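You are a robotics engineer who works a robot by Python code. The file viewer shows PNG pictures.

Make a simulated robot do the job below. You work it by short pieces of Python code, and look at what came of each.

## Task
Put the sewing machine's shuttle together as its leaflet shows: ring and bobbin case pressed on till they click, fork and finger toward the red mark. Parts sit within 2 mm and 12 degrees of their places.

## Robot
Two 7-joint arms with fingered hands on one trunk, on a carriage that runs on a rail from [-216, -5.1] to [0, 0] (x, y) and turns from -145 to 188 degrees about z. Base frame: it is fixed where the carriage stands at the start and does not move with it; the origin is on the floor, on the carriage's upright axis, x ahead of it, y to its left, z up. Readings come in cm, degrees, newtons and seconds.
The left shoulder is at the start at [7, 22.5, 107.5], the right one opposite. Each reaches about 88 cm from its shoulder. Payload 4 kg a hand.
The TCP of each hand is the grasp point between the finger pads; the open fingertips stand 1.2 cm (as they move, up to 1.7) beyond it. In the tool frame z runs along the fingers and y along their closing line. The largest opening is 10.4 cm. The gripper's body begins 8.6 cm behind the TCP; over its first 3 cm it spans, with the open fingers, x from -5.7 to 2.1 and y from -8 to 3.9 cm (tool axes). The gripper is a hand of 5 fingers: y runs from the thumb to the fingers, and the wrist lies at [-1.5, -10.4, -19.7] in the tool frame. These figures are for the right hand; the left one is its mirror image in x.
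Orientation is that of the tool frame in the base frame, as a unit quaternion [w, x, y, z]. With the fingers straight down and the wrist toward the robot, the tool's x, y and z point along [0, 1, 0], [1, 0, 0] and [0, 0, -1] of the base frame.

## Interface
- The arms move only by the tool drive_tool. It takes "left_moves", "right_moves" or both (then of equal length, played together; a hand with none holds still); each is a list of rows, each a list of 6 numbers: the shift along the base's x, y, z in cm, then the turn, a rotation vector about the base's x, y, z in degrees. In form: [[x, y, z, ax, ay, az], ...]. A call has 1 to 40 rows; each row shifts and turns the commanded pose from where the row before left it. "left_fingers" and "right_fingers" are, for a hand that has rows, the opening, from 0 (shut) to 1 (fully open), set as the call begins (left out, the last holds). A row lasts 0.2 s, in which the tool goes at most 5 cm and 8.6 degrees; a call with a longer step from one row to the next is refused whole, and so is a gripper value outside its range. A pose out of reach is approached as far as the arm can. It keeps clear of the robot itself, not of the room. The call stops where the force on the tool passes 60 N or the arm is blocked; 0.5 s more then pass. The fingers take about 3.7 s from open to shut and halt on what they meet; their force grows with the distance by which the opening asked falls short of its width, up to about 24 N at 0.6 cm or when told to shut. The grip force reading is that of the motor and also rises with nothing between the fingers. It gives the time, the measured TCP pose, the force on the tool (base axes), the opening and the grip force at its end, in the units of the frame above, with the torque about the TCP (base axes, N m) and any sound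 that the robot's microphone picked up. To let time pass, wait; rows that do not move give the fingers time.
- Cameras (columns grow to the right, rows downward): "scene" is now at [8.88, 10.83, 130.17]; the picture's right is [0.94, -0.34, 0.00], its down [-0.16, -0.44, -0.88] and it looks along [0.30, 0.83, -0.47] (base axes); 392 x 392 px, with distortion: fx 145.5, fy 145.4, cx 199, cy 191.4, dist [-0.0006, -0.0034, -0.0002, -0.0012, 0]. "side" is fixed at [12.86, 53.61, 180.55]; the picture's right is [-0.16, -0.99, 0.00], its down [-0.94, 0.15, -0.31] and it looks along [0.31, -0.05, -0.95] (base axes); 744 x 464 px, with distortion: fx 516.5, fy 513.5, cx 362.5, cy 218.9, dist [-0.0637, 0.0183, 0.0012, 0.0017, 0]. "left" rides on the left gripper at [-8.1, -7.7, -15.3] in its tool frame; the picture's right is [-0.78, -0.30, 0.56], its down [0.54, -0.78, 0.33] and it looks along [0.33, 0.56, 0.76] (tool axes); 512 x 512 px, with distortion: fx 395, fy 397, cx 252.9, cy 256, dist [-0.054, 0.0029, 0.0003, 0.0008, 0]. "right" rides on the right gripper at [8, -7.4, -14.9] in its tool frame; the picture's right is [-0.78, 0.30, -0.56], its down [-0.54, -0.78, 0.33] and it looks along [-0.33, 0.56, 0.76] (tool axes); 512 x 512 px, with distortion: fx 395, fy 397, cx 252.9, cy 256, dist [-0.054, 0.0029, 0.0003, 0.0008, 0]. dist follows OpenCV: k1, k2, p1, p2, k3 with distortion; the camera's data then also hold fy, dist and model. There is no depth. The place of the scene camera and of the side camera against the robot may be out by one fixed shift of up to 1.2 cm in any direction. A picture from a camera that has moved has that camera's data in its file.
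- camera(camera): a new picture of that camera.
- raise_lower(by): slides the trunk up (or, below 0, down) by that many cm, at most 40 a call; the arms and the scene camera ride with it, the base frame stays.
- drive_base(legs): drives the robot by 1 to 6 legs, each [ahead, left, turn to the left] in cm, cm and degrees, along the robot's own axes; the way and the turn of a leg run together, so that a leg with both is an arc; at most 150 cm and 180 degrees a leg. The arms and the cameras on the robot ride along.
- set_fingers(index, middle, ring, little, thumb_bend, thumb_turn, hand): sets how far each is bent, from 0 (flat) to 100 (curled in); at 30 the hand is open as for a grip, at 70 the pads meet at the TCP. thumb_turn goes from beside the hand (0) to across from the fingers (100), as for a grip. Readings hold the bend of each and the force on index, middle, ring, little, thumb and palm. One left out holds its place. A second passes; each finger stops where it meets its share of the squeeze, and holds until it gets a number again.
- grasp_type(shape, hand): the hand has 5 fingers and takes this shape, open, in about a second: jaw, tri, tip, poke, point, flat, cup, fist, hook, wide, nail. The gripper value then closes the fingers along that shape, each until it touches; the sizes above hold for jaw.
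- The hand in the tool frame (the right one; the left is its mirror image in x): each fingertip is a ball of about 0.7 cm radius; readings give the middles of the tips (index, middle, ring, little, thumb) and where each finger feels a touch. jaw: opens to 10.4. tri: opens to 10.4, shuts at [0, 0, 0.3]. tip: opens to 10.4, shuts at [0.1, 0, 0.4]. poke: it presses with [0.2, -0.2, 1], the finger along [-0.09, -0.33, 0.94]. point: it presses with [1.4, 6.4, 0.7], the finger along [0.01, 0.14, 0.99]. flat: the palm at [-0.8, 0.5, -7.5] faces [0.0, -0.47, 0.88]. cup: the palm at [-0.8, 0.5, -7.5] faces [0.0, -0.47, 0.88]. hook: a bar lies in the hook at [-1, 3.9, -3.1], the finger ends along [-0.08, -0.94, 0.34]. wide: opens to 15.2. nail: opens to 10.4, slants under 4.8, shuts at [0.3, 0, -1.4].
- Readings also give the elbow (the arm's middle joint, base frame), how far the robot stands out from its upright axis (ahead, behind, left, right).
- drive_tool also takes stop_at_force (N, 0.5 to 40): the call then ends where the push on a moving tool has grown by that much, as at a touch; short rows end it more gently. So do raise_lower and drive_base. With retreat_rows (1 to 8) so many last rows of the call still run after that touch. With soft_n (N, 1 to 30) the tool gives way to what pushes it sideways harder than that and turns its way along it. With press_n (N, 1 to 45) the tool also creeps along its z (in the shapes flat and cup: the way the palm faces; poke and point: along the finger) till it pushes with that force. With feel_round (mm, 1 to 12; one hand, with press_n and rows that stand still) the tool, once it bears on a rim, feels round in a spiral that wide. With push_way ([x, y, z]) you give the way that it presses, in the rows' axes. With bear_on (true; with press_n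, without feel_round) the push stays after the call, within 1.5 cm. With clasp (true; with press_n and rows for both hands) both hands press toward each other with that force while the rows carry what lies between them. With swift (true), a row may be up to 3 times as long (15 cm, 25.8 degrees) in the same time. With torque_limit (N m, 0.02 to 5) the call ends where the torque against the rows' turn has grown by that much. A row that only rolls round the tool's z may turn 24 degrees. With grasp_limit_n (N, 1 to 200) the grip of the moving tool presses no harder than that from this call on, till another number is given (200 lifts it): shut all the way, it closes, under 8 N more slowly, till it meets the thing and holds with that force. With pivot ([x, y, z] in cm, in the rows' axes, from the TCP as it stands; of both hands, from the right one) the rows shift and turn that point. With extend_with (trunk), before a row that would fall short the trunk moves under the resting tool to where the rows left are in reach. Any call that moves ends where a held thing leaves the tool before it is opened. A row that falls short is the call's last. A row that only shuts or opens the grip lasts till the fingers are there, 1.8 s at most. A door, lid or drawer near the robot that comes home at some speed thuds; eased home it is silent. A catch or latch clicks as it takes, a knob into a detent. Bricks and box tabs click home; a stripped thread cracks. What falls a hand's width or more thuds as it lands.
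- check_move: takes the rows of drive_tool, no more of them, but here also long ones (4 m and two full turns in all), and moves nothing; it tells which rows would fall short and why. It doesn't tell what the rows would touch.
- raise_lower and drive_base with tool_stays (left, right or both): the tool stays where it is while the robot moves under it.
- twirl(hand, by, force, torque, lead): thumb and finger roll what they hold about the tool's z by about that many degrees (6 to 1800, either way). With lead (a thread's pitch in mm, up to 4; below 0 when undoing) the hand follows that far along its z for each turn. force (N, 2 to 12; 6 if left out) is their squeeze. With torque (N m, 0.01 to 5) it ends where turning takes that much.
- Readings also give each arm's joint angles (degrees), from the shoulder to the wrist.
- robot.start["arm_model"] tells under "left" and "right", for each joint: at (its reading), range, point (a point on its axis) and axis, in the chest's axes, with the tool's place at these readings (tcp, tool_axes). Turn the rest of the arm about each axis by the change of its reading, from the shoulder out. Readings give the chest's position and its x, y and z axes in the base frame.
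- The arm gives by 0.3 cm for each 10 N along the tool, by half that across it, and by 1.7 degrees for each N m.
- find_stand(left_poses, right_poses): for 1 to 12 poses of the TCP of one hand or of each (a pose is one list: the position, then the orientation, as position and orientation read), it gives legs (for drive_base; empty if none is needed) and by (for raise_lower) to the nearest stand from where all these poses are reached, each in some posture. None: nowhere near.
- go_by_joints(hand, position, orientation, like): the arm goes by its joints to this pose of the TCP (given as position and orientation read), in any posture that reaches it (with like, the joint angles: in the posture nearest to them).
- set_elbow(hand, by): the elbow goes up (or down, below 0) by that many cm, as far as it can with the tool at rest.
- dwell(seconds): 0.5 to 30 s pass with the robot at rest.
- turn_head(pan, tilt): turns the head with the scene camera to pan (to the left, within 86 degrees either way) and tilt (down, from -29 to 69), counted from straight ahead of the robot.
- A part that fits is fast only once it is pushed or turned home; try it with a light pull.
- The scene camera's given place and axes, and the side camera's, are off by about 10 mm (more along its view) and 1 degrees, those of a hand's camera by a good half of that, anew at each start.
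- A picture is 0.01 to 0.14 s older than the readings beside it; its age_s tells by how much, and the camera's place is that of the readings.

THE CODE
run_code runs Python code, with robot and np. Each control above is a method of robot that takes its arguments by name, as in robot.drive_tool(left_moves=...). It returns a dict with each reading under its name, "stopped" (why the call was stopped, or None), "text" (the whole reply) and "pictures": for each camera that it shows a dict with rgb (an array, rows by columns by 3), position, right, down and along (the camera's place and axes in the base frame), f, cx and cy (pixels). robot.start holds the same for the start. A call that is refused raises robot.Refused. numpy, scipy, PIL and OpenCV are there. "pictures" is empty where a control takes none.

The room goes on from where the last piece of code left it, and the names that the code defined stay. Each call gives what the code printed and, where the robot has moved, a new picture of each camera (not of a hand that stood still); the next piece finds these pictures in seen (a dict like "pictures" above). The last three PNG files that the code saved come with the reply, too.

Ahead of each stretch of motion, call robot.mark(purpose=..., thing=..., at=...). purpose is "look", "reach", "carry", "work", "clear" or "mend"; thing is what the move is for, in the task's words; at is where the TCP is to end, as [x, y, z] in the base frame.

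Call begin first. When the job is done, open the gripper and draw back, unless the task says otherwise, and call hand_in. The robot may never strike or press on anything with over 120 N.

Request:
begin()

```text
The code runs in /workdir/runs/start0.
clock: 0.0
left_position: [35.05, 41.28, 108.87]
left_orientation: [0.001, 0.707, 0.707, 0.0]
left_ft_force: [0.5, 0.3, -0.4]
left_ft_torque: [0.05, 0.01, -0.01]
left_gripper_width: 10.37
left_gripper_force: 0.1
left_shape: jaw
left_bend: [30.0, 30.0, 30.0, 30.0, 30.0, 97.0]
left_finger forces: [0.0, 0.0, 0.0, 0.0, 0.0, 0.0]
left_fingertips: [[-0.65, 5.8, 0.3], [1.05, 5.89, 0.38], [2.79, 5.97, 0.01], [4.34, 5.71, -1.89], [0.0, -5.88, 0.12]]
left_joint angles: [-16.7, 83.9, 68.3, 124.8, 95.3, -104.0, 30.0]
left_elbow: [7.19, 56.39, 105.71]
right_position: [51.23, 9.95, 110.06]
right_orientation: [0.0, 0.708, 0.706, 0.001]
right_ft_force: [0.1, -0.2, -0.4]
right_ft_torque: [0.0, 0.0, 0.03]
right_gripper_width: 10.36
right_gripper_force: 0.0
right_shape: jaw
right_bend: [30.0, 30.0, 30.0, 30.0, 30.0, 97.0]
right_finger forces: [0.0, 0.0, 0.1, 0.0, 0.1, 0.0]
right_fingertips: [[0.53, 5.79, 0.31], [-1.09, 5.89, 0.41], [-2.81, 5.93, 0.0], [-4.29, 5.66, -1.92], [0.02, -5.93, 0.22]]
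right_joint angles: [120.3, 4.1, -86.2, 86.4, -96.9, 92.9, -98.1]
right_elbow: [36.42, -22.94, 124.96]
trunk travel left (down, up): [-57.0, 37.0]
robot x, y, heading: [-0.0, -0.23, -0.2]
stands out: [58.7, 238.3, 63.2, 29.0]
chest position: [-0.09, -0.08, 107.47]
chest axes: [[1.0, 0.0, 0.0], [0.0, 1.0, 0.0], [0.0, 0.0, 1.0]]
head pan, tilt: [70.2, 28.0]
at 0 s; pictures: scene, right, left, side
```

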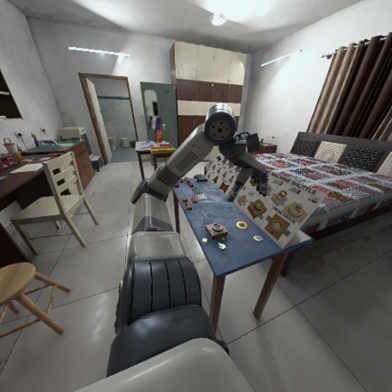

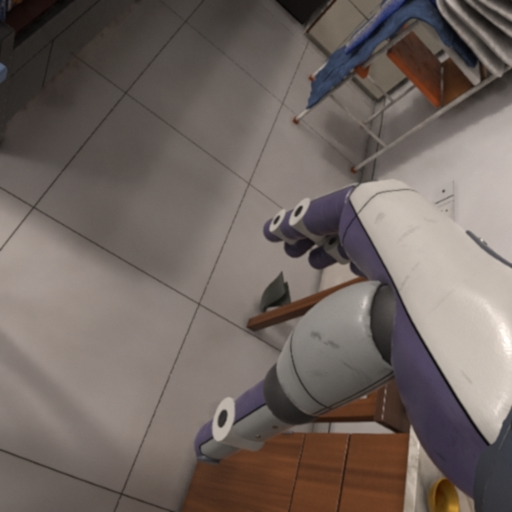

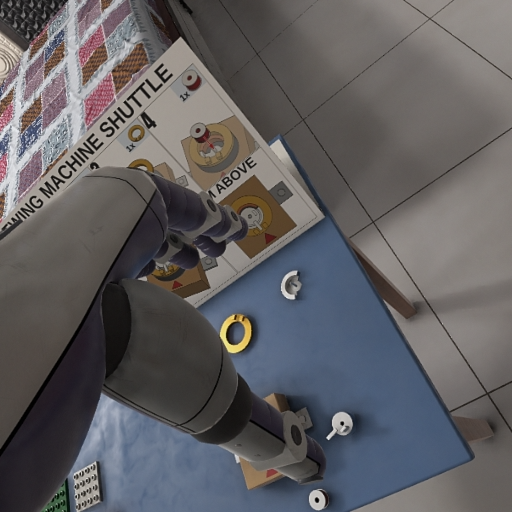

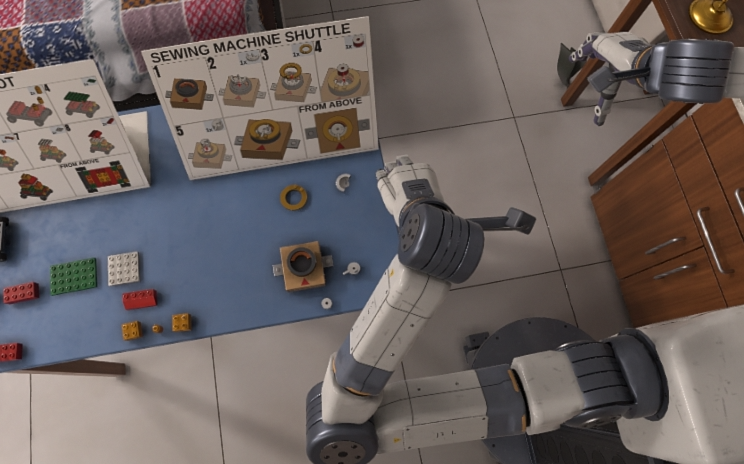

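```python
from PIL import Image
import cv2, json
print(robot.start.keys())
P=robot.start['pictures']
for k,v in P.items():
    print(k,{a:(b if a!='rgb' else b.shape) for a,b in v.items()})
def crop(p,box,s,name):
    im=Image.fromarray(p['rgb'] if isinstance(p,dict) else p).crop(box)
    im=im.resize((int(im.width*s),int(im.height*s)),Image.LANCZOS); im.save(name); return im
crop(P['side'],(135,10,390,190),5,'a.png')
crop(P['side'],(255,160,385,320),7,'b.png')
crop(P['left'],(90,30,340,310),4,'c.png')
print(robot.start['arm_model'])
```

```text
dict_keys(['stopped', 'text', 'clock', 'left_position', 'left_orientation', 'left_ft_force', 'left_ft_torque', 'left_gripper_width', 'left_gripper_force', 'left_shape', 'left_bend', 'left_finger forces', 'left_fingertips', 'left_joint angles', 'left_elbow', 'right_position', 'right_orientation', 'right_ft_force', 'right_ft_torque', 'right_gripper_width', 'right_gripper_force', 'right_shape', 'right_bend', 'right_finger forces', 'right_fingertips', 'right_joint angles', 'right_elbow', 'trunk travel left (down, up)', 'robot x, y, heading', 'stands out', 'chest position', 'chest axes', 'head pan, tilt', 'pictures', 'arm_model'])
scene {'position': array([  8.88,  10.83, 130.17]), 'right': array([ 0.9412, -0.338 ,  0.    ]), 'down': array([-0.1589, -0.4424, -0.8826]), 'along': array([ 0.2983,  0.8307, -0.4701]), 'f': 145.5, 'cx': 199.0, 'cy': 191.4, 'fy': 145.4, 'dist': array([-0.0006, -0.0034, -0.0002, -0.0012,  0.    ]), 'model': 'radial', 'age_s': 0.045, 'rgb': (392, 392, 3)}
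right {'position': array([ 43.73,  18.01, 124.96]), 'right': array([ 0.2946, -0.7771,  0.5561]), 'down': array([-0.778 , -0.533 , -0.3326]), 'along': array([ 0.5549, -0.3348, -0.7617]), 'f': 395.0, 'cx': 252.9, 'cy': 256.0, 'fy': 397.0, 'dist': array([-0.054 ,  0.0029,  0.0003,  0.0008,  0.    ]), 'model': 'radial', 'age_s': 0.038, 'rgb': (512, 512, 3)}
left {'position': array([ 27.44,  33.19, 124.2 ]), 'right': array([-0.2952, -0.7761, -0.5573]), 'down': array([-0.7769,  0.5345, -0.3327]), 'along': array([ 0.5561,  0.3348, -0.7607]), 'f': 395.0, 'cx': 252.9, 'cy': 256.0, 'fy': 397.0, 'dist': array([-0.054 ,  0.0029,  0.0003,  0.0008,  0.    ]), 'model': 'radial', 'age_s': 0.049, 'rgb': (512, 512, 3)}
side {'position': array([ 12.86,  53.61, 180.55]), 'right': array([-0.1574, -0.9875,  0.    ]), 'down': array([-0.9383,  0.1496, -0.3119]), 'along': array([ 0.308 , -0.0491, -0.9501]), 'f': 516.5, 'cx': 362.5, 'cy': 218.9, 'fy': 513.5, 'dist': array([-0.0637,  0.0183,  0.0012,  0.0017,  0.    ]), 'model': 'radial', 'age_s': 0.057, 'rgb': (464, 744, 3)}
{'left': {'at': [-16.66, 83.86, 68.3, 124.77, 95.34, -103.95, 29.97], 'range': [[-66.0, 170.0], [-23.0, 147.0], [-147.0, 147.0], [2.0, 144.0], [-164.0, 164.0], [-115.0, 115.0], [-172.0, 172.0]], 'point': [[7.0, 15.5, 0.0], [7.0, 22.5, 0.0], [6.69, 32.64, -1.04], [7.19, 56.5, -1.92], [13.24, 53.28, 5.95], [24.68, 42.72, 21.14], [27.99, 42.72, 16.75]], 'axis': [[0.0, -1.0, 0.0], [0.958, 0.0, -0.2867], [0.0306, -0.9943, 0.1024], [0.7847, -0.0395, -0.6186], [-0.526, 0.4854, -0.6984], [-0.3995, -0.8659, -0.301], [-0.6018, 0.0001, 0.7986]], 'slides': [False, False, False, False, False, False, False], 'tcp': [35.13, 41.22, 1.42], 'tool_axes': [[0.0006, 1.0, 0.0004], [1.0, -0.0006, 0.0], [0.0, 0.0004, -1.0]]}, 'right': {'at': [120.3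, 4.13, -86.2, 86.4, -96.88, 92.87, -98.05], 'range': [[-66.0, 170.0], [-23.0, 147.0], [-147.0, 147.0], [2.0, 144.0], [-164.0, 164.0], [-115.0, 115.0], [-172.0, 172.0]], 'point': [[7.0, -15.5, 0.0], [7.0, -22.5, 0.0], [15.78, -23.23, 5.13], [36.33, -22.96, 17.3], [38.9, -13.1, 19.57], [40.69, 8.41, 22.28], [44.0, 8.41, 17.89]], 'axis': [[0.0, -1.0, 0.0], [0.5046, 0.0, -0.8634], [0.8611, -0.072, 0.5033], [-0.5076, -0.066, 0.8591], [0.0826, 0.9887, 0.1248], [-0.7906, 0.1413, -0.5958], [0.6018, -0.0002, -0.7987]], 'slides': [False, False, False, False, False, False, False], 'tcp': [51.14, 9.91, 2.56], 'tool_axes': [[0.0011, 1.0, 0.0006], [1.0, -0.0011, 0.0], [0.0, 0.0006, -1.0]]}}
at 0 s; pictures: a.png, b.png, c.png
```

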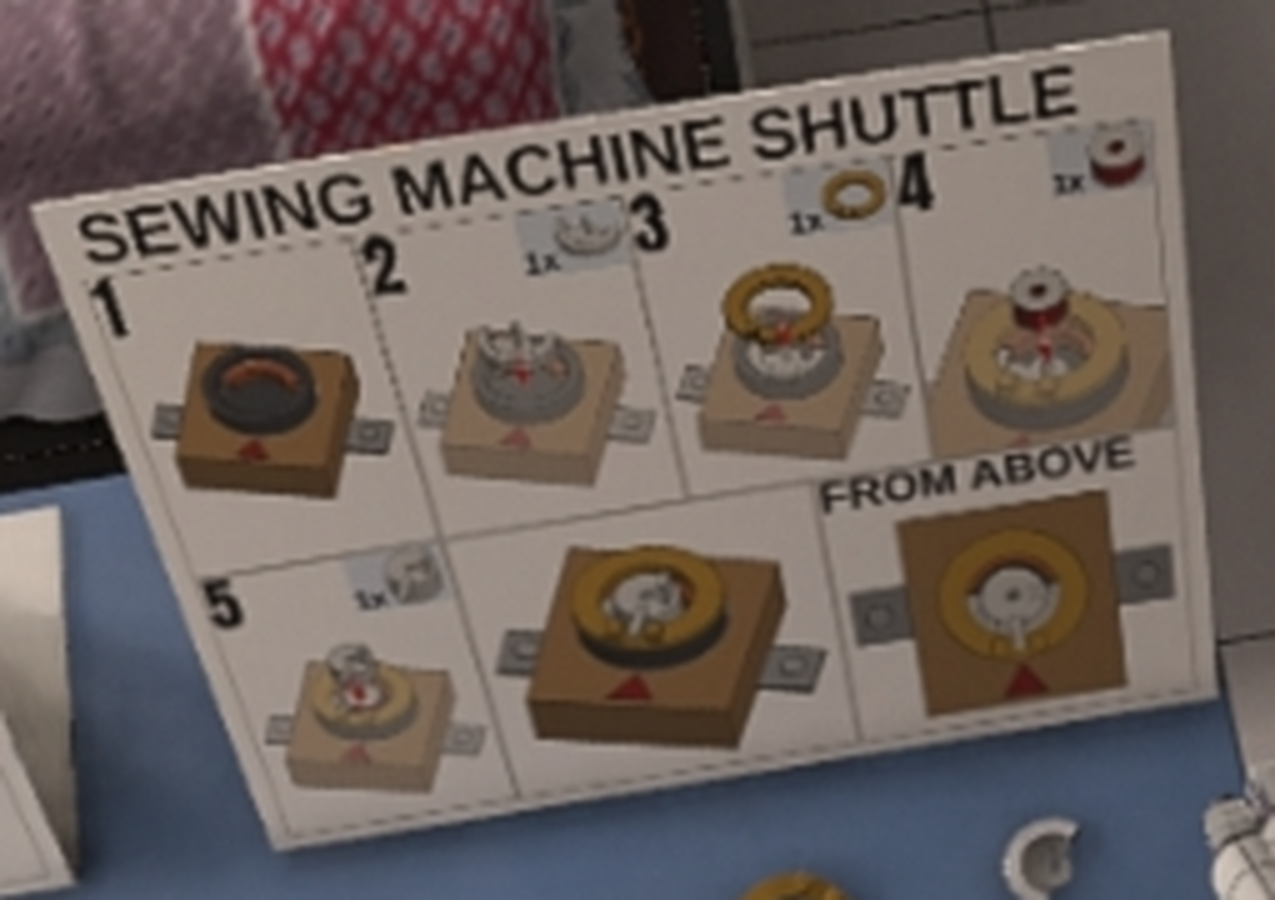

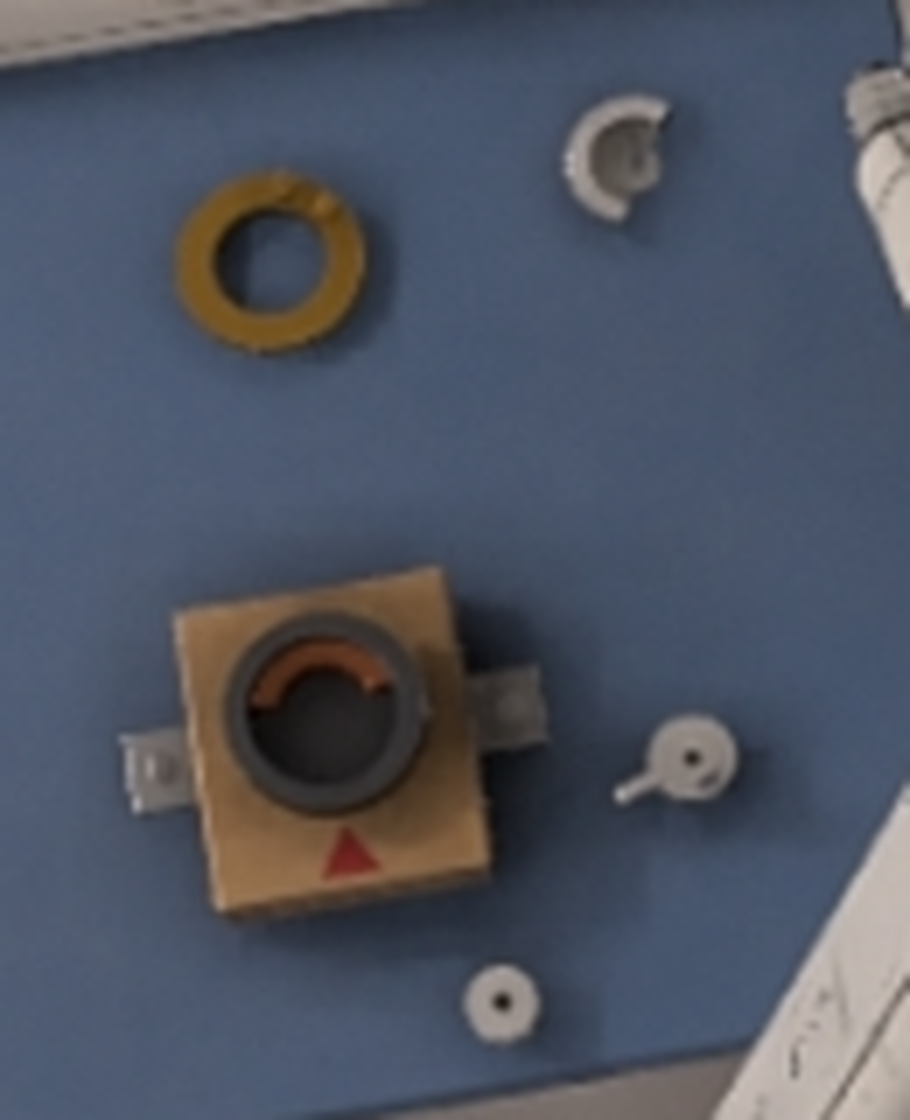

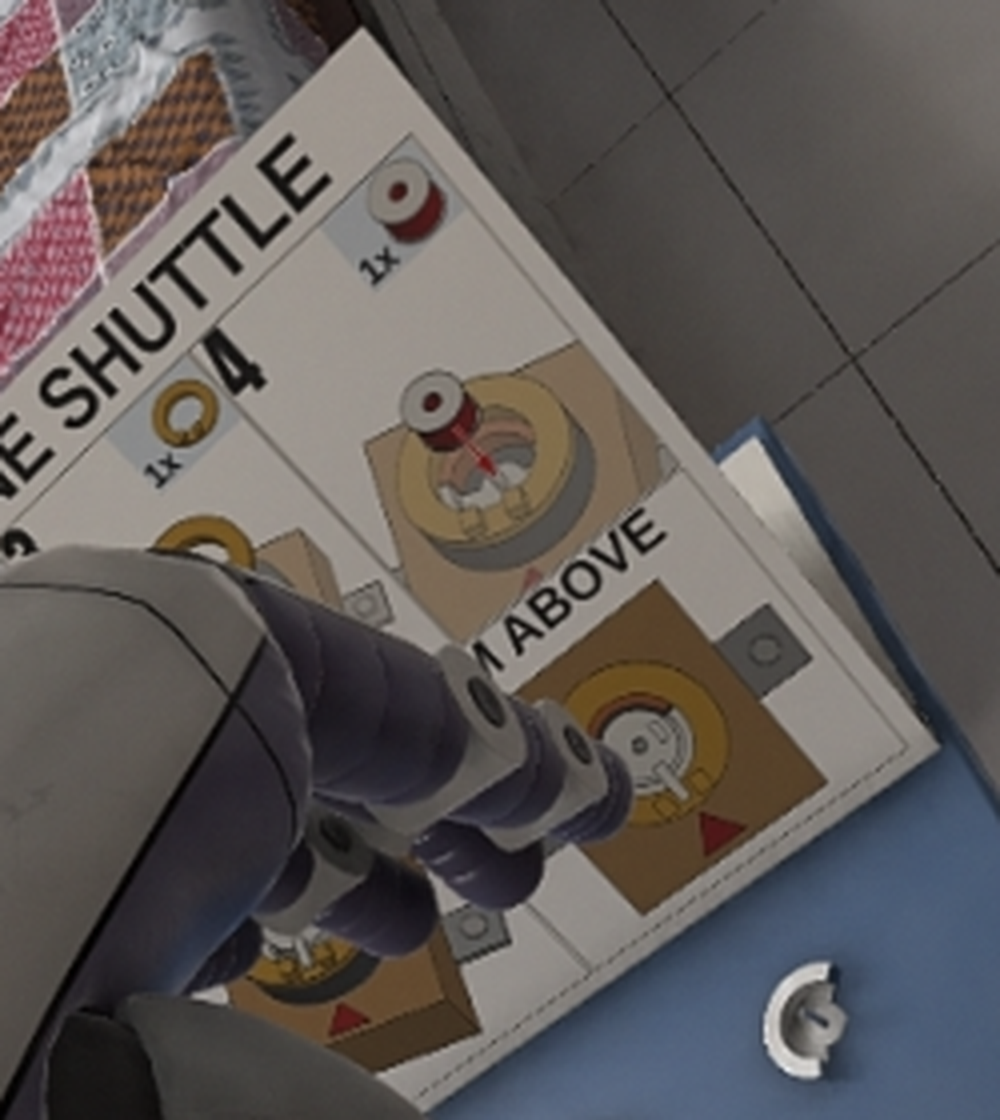

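```python
from scipy.spatial.transform import Rotation as Rot
from scipy.optimize import least_squares
def K(p): return np.array([[p['f'],0,p['cx']],[0,p['fy'],p['cy']],[0,0,1.]])
def Rc(p):
    M=np.array([p['right'],p['down'],p['along']],float)
    U,S,V=np.linalg.svd(M); return U@V
def ray(p,uv):
    n=cv2.undistortPoints(np.array(uv,float).reshape(-1,1,2),K(p),np.array(p['dist'])).reshape(-1,2)
    d=np.c_[n,np.ones(len(n))]@Rc(p)
    return d/np.linalg.norm(d,axis=1)[:,None]
def onz(p,uv,z):
    d=ray(p,uv); o=np.array(p['position'],float)
    return o+d*((z-o[2])/d[:,2])[:,None]
def proj(p,X):
    X=np.array(X,float).reshape(-1,3)
    c=(X-np.array(p['position']))@Rc(p).T
    x=c[:,0]/c[:,2]; y=c[:,1]/c[:,2]; k1,k2,p1,p2,k3=p['dist']
    r2=x*x+y*y; f=1+k1*r2+k2*r2*r2+k3*r2**3
    xd=x*f+2*p1*x*y+p2*(r2+2*x*x); yd=y*f+p1*(r2+2*y*y)+2*p2*x*y
    return np.c_[p['f']*xd+p['cx'],p['fy']*yd+p['cy']]
def tri(obs):
    A=np.zeros((3,3));b=np.zeros(3)
    for p,uv in obs:
        d=ray(p,uv)[0];M=np.eye(3)-np.outer(d,d);A+=M;b+=M@np.array(p['position'])
    X=np.linalg.solve(A,b)
    return X,[np.round(proj(p,X)[0]-uv,1) for p,uv in obs]
np.set_printoptions(precision=3,suppress=True,linewidth=150)
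for n,a,b in [('ring',(293.7,197.3),(235,333)),('case',(353.8,268.2),(342,424)),('bobbin',(326.6,303),(318,500)),('hook',(345,183),(295,285))]:
    print(n,tri([(P['side'],a),(P['left'],b)]))
crop(P['left'],(205,255,335,365),8,'a.png')
crop(P['left'],(225,385,375,512),7,'b.png')
crop(P['scene'],(170,150,320,290),7,'c.png')
r=robot.camera(camera='left'); print(r.keys()); 
d=r['pictures']['left']['rgb'].astype(int)-P['left']['rgb']; print(d.std())
```

```text
ring (array([53.804, 62.335, 74.97 ]), [array([-0.2,  2.6]), array([-1. , -3.5])])
case (array([35.579, 51.535, 75.886]), [array([1.3, 3.8]), array([-4.3, -6. ])])
bobbin (array([29.158, 57.936, 76.179]), [array([2. , 4.2]), array([-5.4, -7.1])])
hook (array([56.312, 50.75 , 72.971]), [array([-0.4,  2. ]), array([-0.6, -2.9])])
dict_keys(['stopped', 'text', 'taken', 'pictures'])
1.6403822693996366
at 0 s; pictures: a.png, b.png, c.png
```

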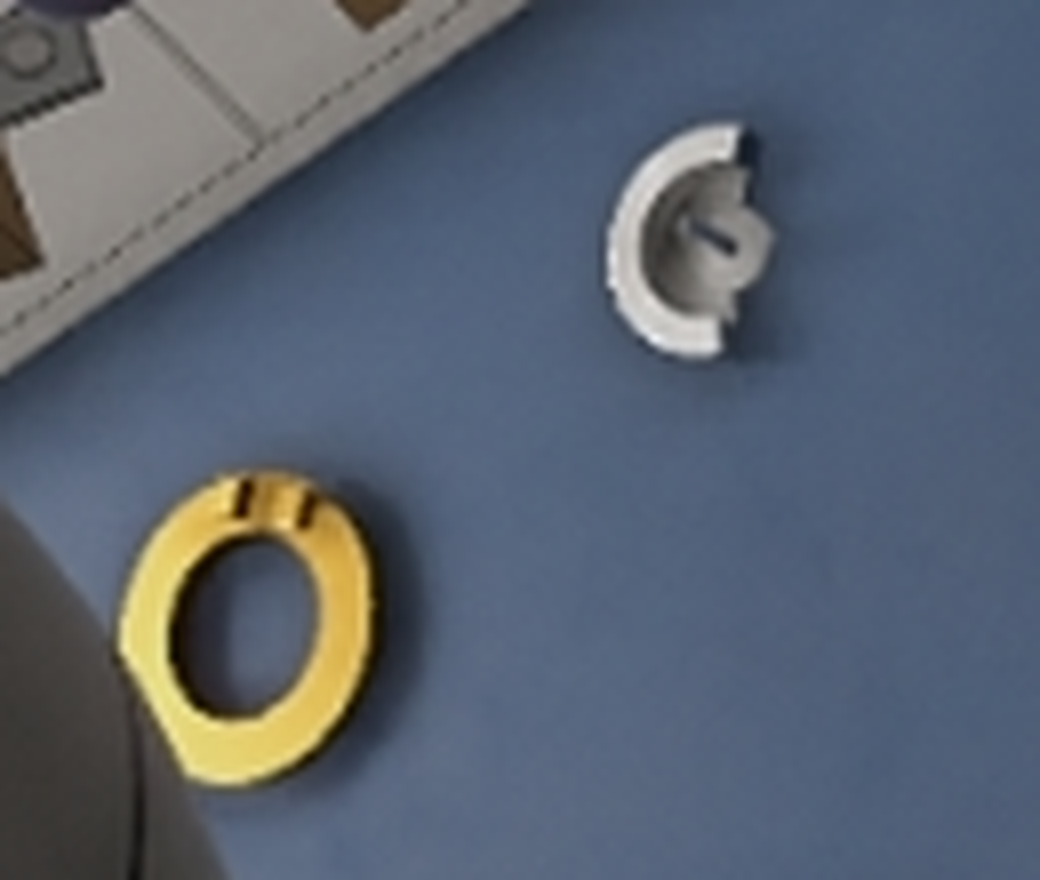

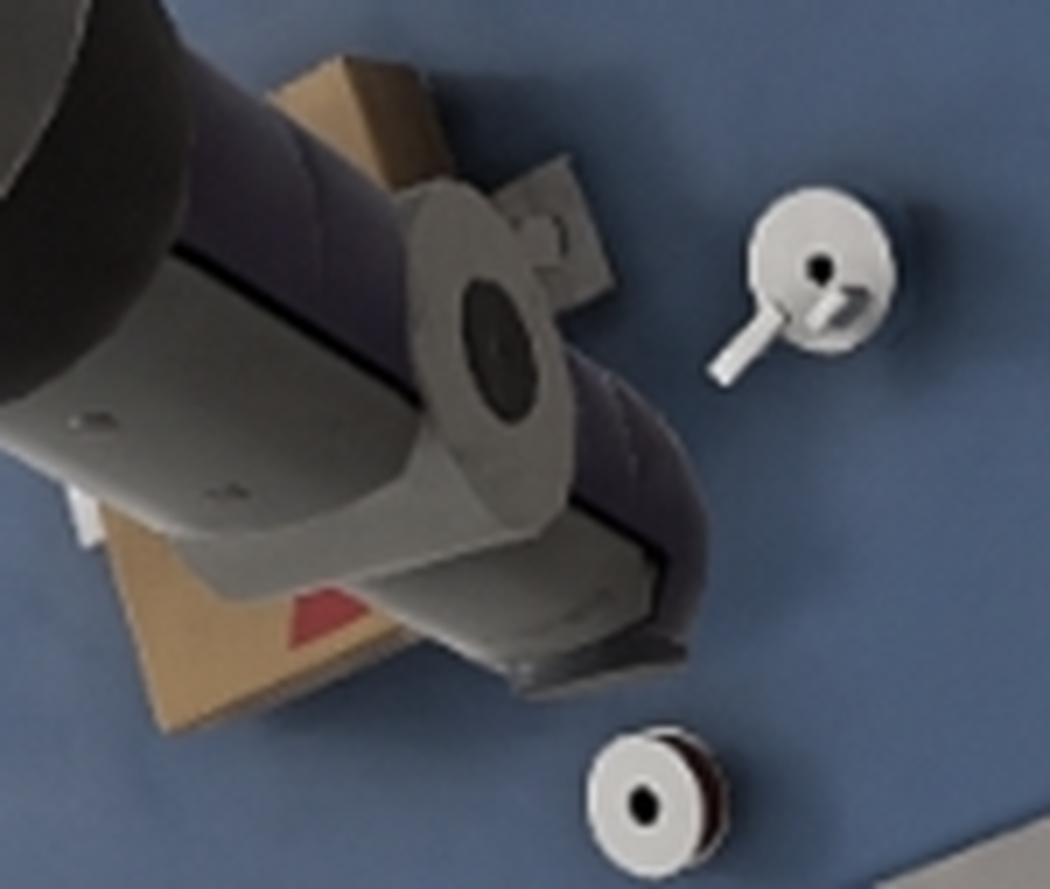

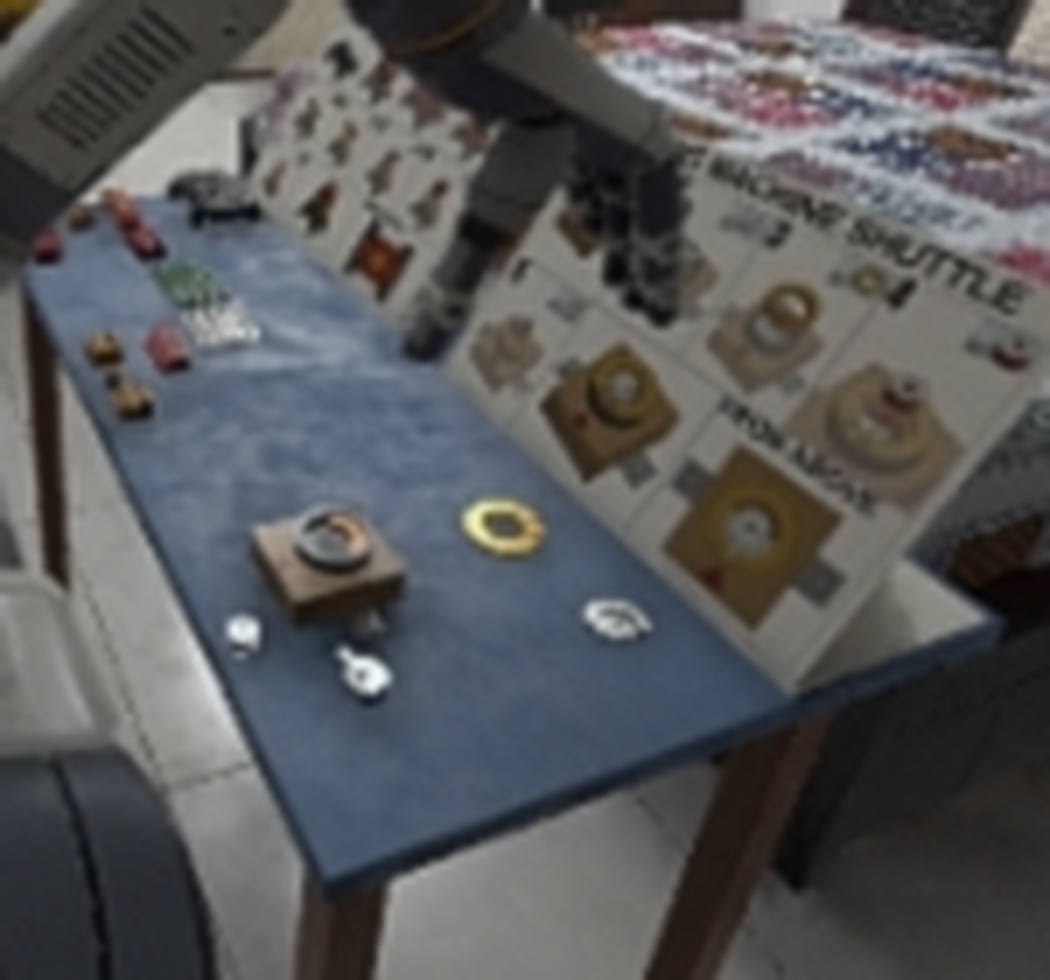

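```python
def avg(cam,n=6):
    ps=[robot.camera(camera=cam)['pictures'][cam] for i in range(n)]
    p=dict(ps[-1]); p['rgbf']=np.mean([q['rgb'].astype(np.float32) for q in ps],0); p['rgb']=np.clip(p['rgbf']+.5,0,255).astype(np.uint8); return p
S0=avg('side');L0=avg('left');C0=avg('scene')
def un(box,s,pts): return (np.array(pts,float)+.5)/s+np.array(box[:2])-.5
sb=lambda pts:un((255,160),7,pts)
print('hook',onz(S0,sb([(668,103),(622,220),(565,160)]),74))
print('ring',onz(S0,sb([(176,262),(366,258),(270,170),(272,352),(310,198)]),73.5))
print('race',onz(S0,sb([(225,712),(422,712),(323,612),(323,810),(250,712),(395,712)]),77.5))
print('block',onz(S0,sb([(176,613),(441,568),(489,865),(220,910),(347,826),(352,877)]),76))
print('case',onz(S0,sb([(648,757),(738,757),(693,758),(620,797)]),74.5))
print('bobbin',onz(S0,sb([(464,1002),(540,1002)]),74.2))
la=lambda pts:un((205,255),8,pts)
print('hookL',onz(L0,la([(743,124),(720,355),(608,250),(737,160),(722,320),(641,240)]),74), onz(L0,la([(731,249)]),73.2),onz(L0,la([(686,220)]),74.8))
sa=lambda pts:un((135,10),5,pts); lc=lambda pts:un((90,30),4,pts); cc=lambda pts:un((170,150),7,pts)
print('leaflet TR',tri([(S0,sa([(1168,30)])[0]),(L0,lc([(362,27)])[0])]))
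print('leaflet BR',tri([(S0,sa([(1216,697)])[0]),(L0,lc([(941,747)])[0]),(C0,cc([(793,692)])[0])]))
print('case',tri([(S0,(353.5,267.8)),(L0,(341.8,423)),(C0,cc([(367,675)])[0])]))
print('ring',tri([(S0,(293.3,196.8)),(L0,(235.5,333)),(C0,cc([(503,527)])[0])]))
def quat(yaw):
    a=np.radians(yaw); y=np.array([np.cos(a),np.sin(a),0]); z=np.array([0,0,-1.]); x=np.cross(y,z)
    q=Rot.from_matrix(np.c_[x,y,z]).as_quat(); return [q[3],q[0],q[1],q[2]]
p0=np.array(robot.start['left_position'])
r=robot.check_move(left_moves=[list(np.array([56,51,76])-p0)+[0,0,-31]]); print(r)
```

```text
hook [[58.275 49.203 74.   ]
 [54.517 51.242 74.   ]
 [56.839 52.733 74.   ]]
ring [[55.536 65.405 73.5  ]
 [54.713 59.428 73.5  ]
 [58.201 62.092 73.5  ]
 [52.034 62.741 73.5  ]
 [57.036 60.941 73.5  ]]
race [[39.637 65.069 77.5  ]
 [38.734 59.363 77.5  ]
 [42.21  61.859 77.5  ]
 [36.276 62.586 77.5  ]
 [39.522 64.344 77.5  ]
 [38.858 60.144 77.5  ]]
block [[43.298 66.346 76.   ]
 [43.446 58.303 76.   ]
 [34.222 58.108 76.   ]
 [34.12  66.061 76.   ]
 [36.029 62.077 76.   ]
 [34.493 62.122 76.   ]]
case [[37.047 53.017 74.5  ]
 [36.624 50.354 74.5  ]
 [36.805 51.69  74.5  ]
 [35.965 54.025 74.5  ]]
bobbin [[30.634 59.473 74.2  ]
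 [30.286 57.261 74.2  ]]
hookL [[57.201 49.185 74.   ]
 [53.305 51.421 74.   ]
 [56.476 52.702 74.   ]
 [56.611 49.585 74.   ]
 [53.9   51.116 74.   ]
 [56.27  51.997 74.   ]] [[55.506 50.675 73.2  ]] [[55.653 50.714 74.8  ]]
leaflet TR (array([ 78.323,  42.004, 101.441]), [array([ 0.6, -0.5]), array([-0.3,  1.2])])
leaflet BR (array([62.87, 42.09, 74.  ]), [array([0.1, 2.5]), array([-3.2,  0.1]), array([1.3, 0.5])])
case (array([35.398, 51.641, 76.219]), [array([1.2, 4.8]), array([-5.3, -3.3]), array([1.1, 0.2])])
ring (array([53.703, 62.568, 74.676]), [array([-0.6,  4.1]), array([-1.3, -1.9]), array([ 1.1, -0. ])])
{'stopped': None, 'text': 'every row is in reach\nleft fingertips at the last pose, as now bent (base frame): [[60.7, 47.4, 75.7], [61.7, 48.8, 75.6], [62.7, 50.2, 76.0], [63.2, 51.7, 77.9], [51.0, 54.0, 75.8]]', 'every row is in reach': '', 'left fingertips at the last pose, as now bent (base frame)': [[60.7, 47.4, 75.7], [61.7, 48.8, 75.6], [62.7, 50.2, 76.0], [63.2, 51.7, 77.9], [51.0, 54.0, 75.8]], 'pictures': {}}
at 0 s; pictures: scene, side
```

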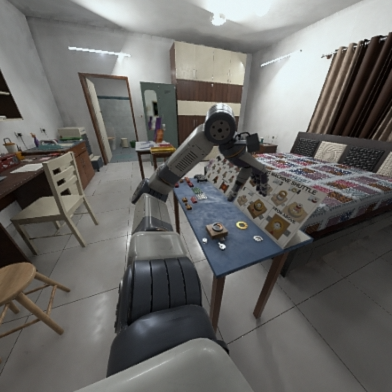

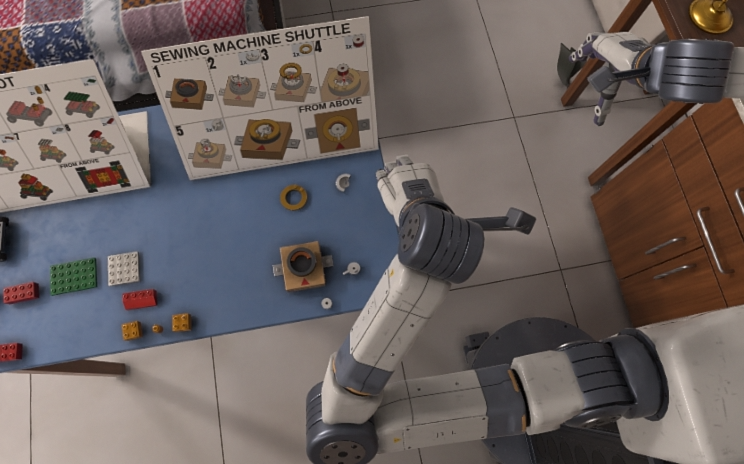

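```python
locs={'hook':[55.3,50.5,77],'ring':[54,62.4,76.5],'race':[37.5,62,80],'case':[35.6,51.5,77],'bob':[29.2,58,77]}
for n,l in locs.items():
    s=''
    for yaw in range(-120,211,30):
        r=robot.check_move(left_moves=[list(np.array(l)-p0)+[0,0,0],[0,0,0,0,0,yaw/2],[0,0,0,0,0,yaw/2]])
        s+=f" {yaw}:{'ok' if 'every row is in reach' in r['text'] else 'NO'}"
    print(n,s)
print(r['text'])
```

```text
hook  -120:NO -90:ok -60:ok -30:ok 0:ok 30:ok 60:ok 90:ok 120:ok 150:ok 180:ok 210:NO
ring  -120:NO -90:NO -60:NO -30:ok 0:ok 30:ok 60:ok 90:ok 120:ok 150:ok 180:NO 210:NO
race  -120:ok -90:ok -60:ok -30:ok 0:ok 30:ok 60:ok 90:ok 120:ok 150:ok 180:ok 210:ok
case  -120:ok -90:ok -60:ok -30:ok 0:ok 30:ok 60:ok 90:ok 120:ok 150:ok 180:ok 210:ok
bob  -120:ok -90:ok -60:ok -30:ok 0:ok 30:ok 60:ok 90:ok 120:ok 150:ok 180:ok 210:ok
every row is in reach
left fingertips at the last pose, as now bent (base frame): [[23.9, 55.6, 76.7], [24.7, 54.0, 76.6], [25.5, 52.5, 77.0], [26.5, 51.4, 78.9], [34.4, 60.9, 76.8]]
at 0 s; pictures: scene, side
```

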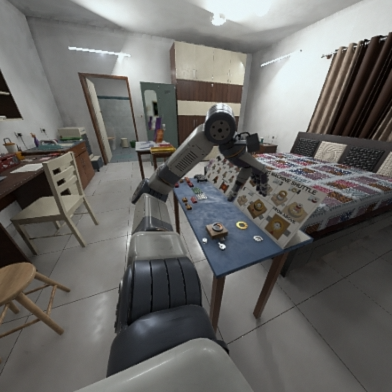

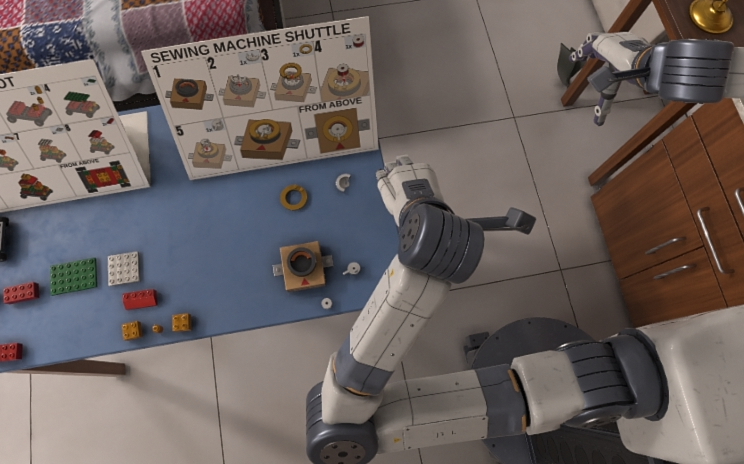

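```python
LOG=[]; ST={'r':robot.start}
def Rq(q): return Rot.from_quat([q[1],q[2],q[3],q[0]])
def Ryaw(y): return Rq(quat(y))
CMD={'p':np.array(robot.start['left_position'],float),'R':Ryaw(0)}
def show(r):
    ST['r']=r
    R=Rq(r['left_orientation']).as_matrix()
    print('stopped:',r['stopped'],'| t',r.get('clock'),'| pos',r['left_position'],'cmd',CMD['p'],'yaw %.1f'%np.degrees(np.arctan2(R[1,1],R[0,1])),'z',R[:,2])
    print('  F',r['left_ft_force'],'T',r['left_ft_torque'],'w',r['left_gripper_width'],'gf',r['left_gripper_force'],'ff',r.get('left_finger forces'))
    print('  tips',r.get('left_fingertips'),'bend',r.get('left_bend'),'J',r.get('left_joint angles'))
    known=set(robot.start.keys())
    for k in r:
        if k not in known: print('  *',k,r[k])
VIEWS={}
def snap(name,n=4):
    p=avg('left',n); r=ST['r']
    p['tcp']=np.array(r['left_position'],float); p['q']=r['left_orientation']; p['tips']=np.array(r['left_fingertips']); p['J']=r['left_joint angles']; p['w']=r['left_gripper_width']
    VIEWS[name]=p; return p
def rows_to(p,R=None,step=3.0,astep=7.0,ease=True,nmin=1):
    p=np.array(p,float); R=CMD['R'] if R is None else R
    d=p-CMD['p']; rv=np.degrees((R*CMD['R'].inv()).as_rotvec())
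    n=max(nmin,int(np.ceil(max(np.linalg.norm(d)/step,np.linalg.norm(rv)/astep)*(1.5 if ease else 1))))
    n=min(n,40)
    t=np.linspace(0,1,n+1); s=3*t**2-2*t**3 if ease else t
    return [list(np.r_[d*k,rv*k]) for k in np.diff(s)],p,R
def go(p,R=None,fingers=None,step=3.0,astep=7.0,ease=True,nmin=1,**kw):
    rows,p,R=rows_to(p,R,step,astep,ease,nmin)
    if fingers is not None: kw['left_fingers']=fingers
    r=robot.drive_tool(left_moves=rows,**kw)
    CMD['p']=p;CMD['R']=R
    show(r); LOG.append(r); return r
snap('v0')
robot.mark(purpose='reach',thing='shuttle hook',at=[55.0,50.3,76.5])
r=robot.grasp_type(shape='tip',hand='left'); show(r)
snap('v0t')
r=go([46,46,93],Ryaw(-10),fingers=0.5)
snap('v1')
crop(VIEWS['v0t'],(0,0,512,512),2,'a.png');crop(VIEWS['v1'],(0,0,512,512),2,'b.png')
```

```text
stopped: None | t 0.9 | pos [35.04, 41.28, 108.88] cmd [ 35.05  41.28 108.87] yaw 0.0 z [ 0.001 -0.001 -1.   ]
  F [0.6, 0.0, -0.4] T [0.0, 0.0, 0.01] w 10.34 gf 0.0 ff [0.0, 0.0, 0.1, 0.0, 0.0, 0.1]
  tips [[0.05, 5.85, 0.31], [0.97, -0.38, -4.15], [2.48, -0.76, -5.03], [3.56, -0.94, -5.62], [0.0, -5.88, 0.12]] bend [31.0, 90.0, 92.0, 92.0, 30.0, 97.0] J [-16.7, 83.9, 68.3, 124.8, 95.3, -104.0, 30.0]
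stopped: None | t 3.5 | pos [46.26, 45.95, 93.01] cmd [46. 46. 93.] yaw -10.1 z [-0.002 -0.001 -1.   ]
  F [0.0, 0.2, 0.2] T [0.02, -0.04, 0.01] w 5.14 gf 0.1 ff [0.0, 0.0, 0.0, 0.0, 0.0, 0.0]
  tips [[-0.03, 3.24, 0.38], [0.89, -0.38, -4.67], [2.53, -0.72, -5.46], [3.61, -0.87, -6.18], [0.04, -3.4, 0.27]] bend [50.0, 93.0, 95.0, 96.0, 51.0, 100.0] J [-27.0, 80.6, 42.9, 112.8, 83.8, -70.9, 7.0]
  * left joints allow a turn about the tool's z of [170.0, -160.0]
at 3 s; pictures: scene, left, side, a.png, b.png
```

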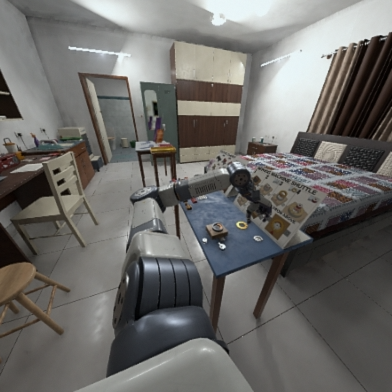

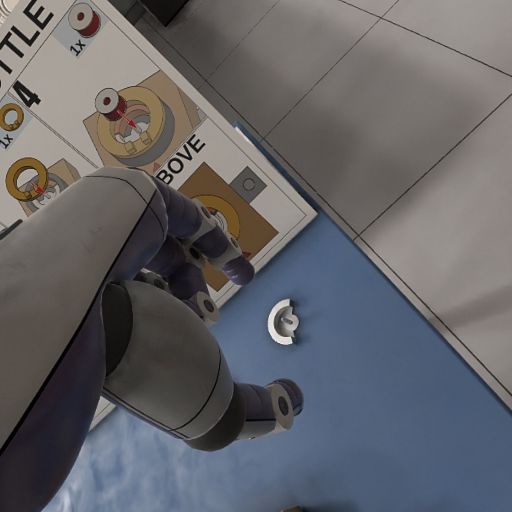

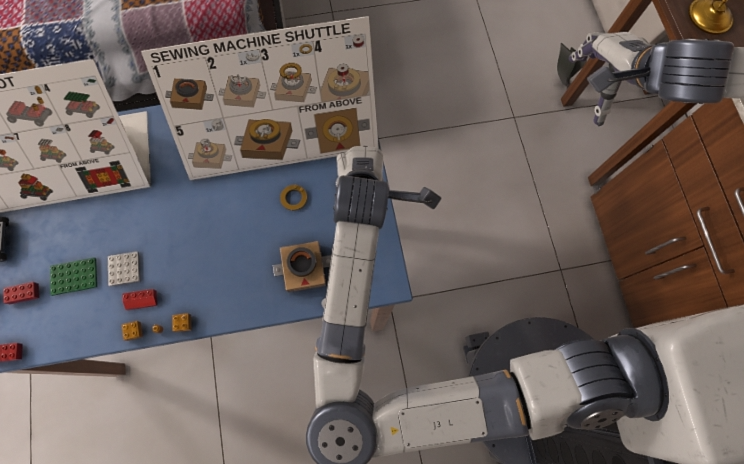

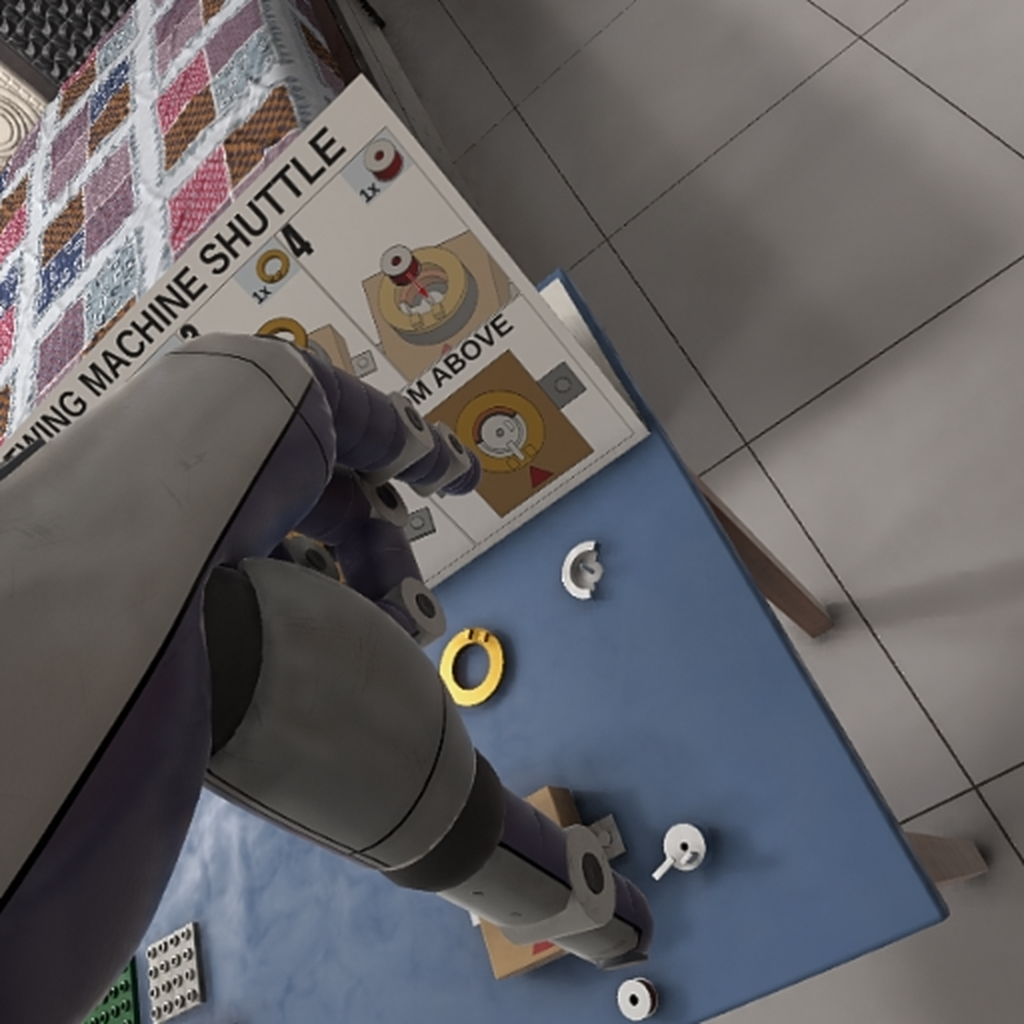

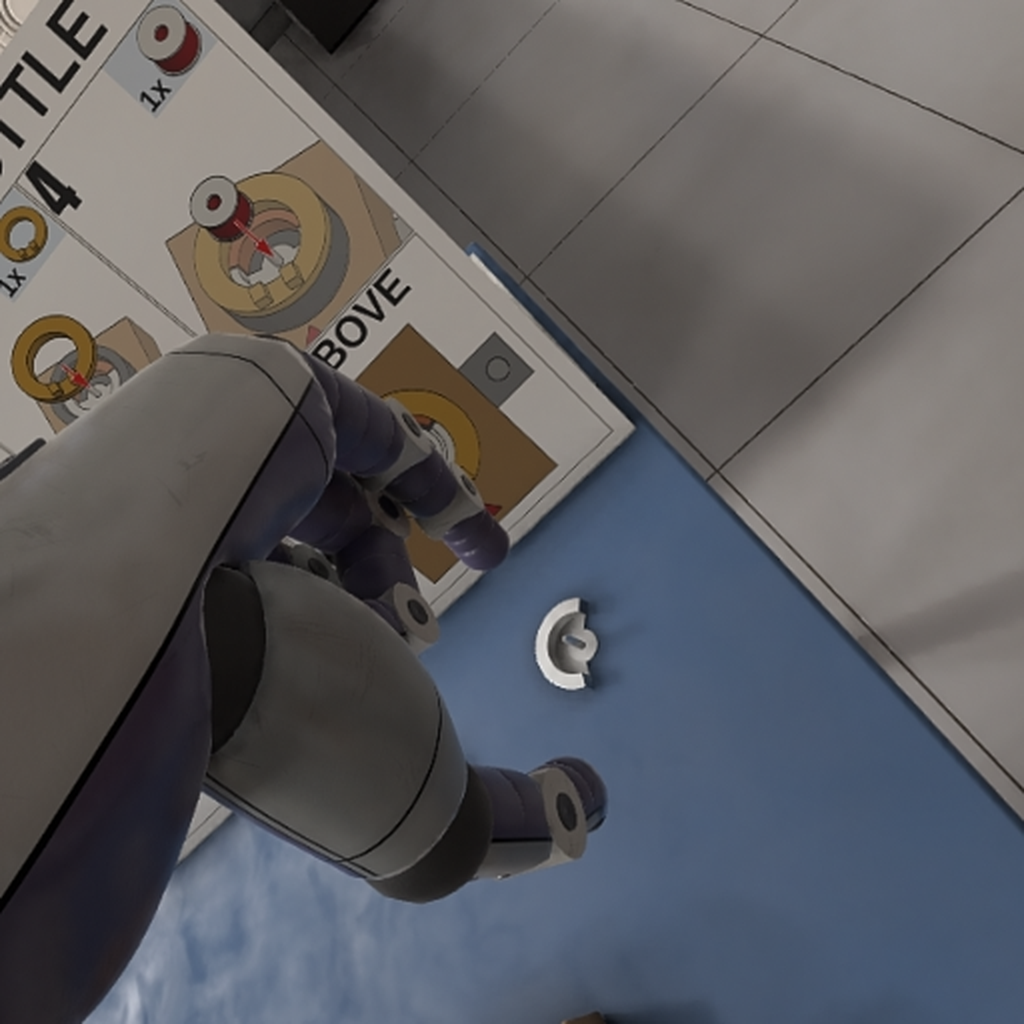

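```python
V=VIEWS
crop(V['v1'],(255,290,320,355),14,'a.png')
crop(V['v1'],(0,60,210,225),6,'b.png')
def tipsW(p): return p['tcp']+Rq(p['q']).apply(p['tips'])
def over(p,box,s,name,curves=[],pts=[],cam=None):
    cam=cam or p
    im=np.array(Image.fromarray(p['rgb']).crop(box).resize((int((box[2]-box[0])*s),int((box[3]-box[1])*s)),Image.BICUBIC))
    f=lambda X:((proj(cam,X)+.5-np.array(box[:2]))*s-.5)
    cols=[(255,0,0),(0,255,0),(0,255,255),(255,0,255),(255,255,0),(255,128,0)]
    for i,c in enumerate(curves):
        for u in f(c): cv2.circle(im,(int(round(u[0])),int(round(u[1]))),1,cols[i%6],-1)
    for X in pts:
        u=f(X)[0]; cv2.drawMarker(im,(int(round(u[0])),int(round(u[1]))),(255,0,0),cv2.MARKER_CROSS,12,1)
    Image.fromarray(im).save(name)
def ball(cam,c,r=0.7,n=60):
    d=c-np.array(cam['position']); d/=np.linalg.norm(d); a=np.cross(d,[0,0,1]);a/=np.linalg.norm(a);b=np.cross(d,a)
    t=np.linspace(0,2*np.pi,n,endpoint=False); return c+r*(np.outer(np.cos(t),a)+np.outer(np.sin(t),b))
def circ(c,r,a0=0,a1=360,n=90):
    t=np.radians(np.linspace(a0,a1,n)); return np.array(c,float)+r*np.c_[np.cos(t),np.sin(t),0*t]
p=V['v1'];T=tipsW(p)
over(p,(180,220,340,450),5,'c.png',[ball(p,T[0]),ball(p,T[4])],[T[0],T[4]])
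for k in ['v0','v0t','v1']:
    p=V[k];R=Rq(p['q']); print(R.inv().apply(p['position']-p['tcp']),R.inv().apply(p['along']),R.inv().apply(p['right']))
```

```text
[ -8.112  -7.588 -15.329] [0.336 0.555 0.761] [-0.775 -0.296  0.558]
[ -8.112  -7.588 -15.319] [0.336 0.555 0.761] [-0.775 -0.296  0.558]
[ -8.079  -7.803 -15.148] [0.334 0.556 0.761] [-0.776 -0.296  0.557]
at 3 s; pictures: a.png, b.png, c.png
```

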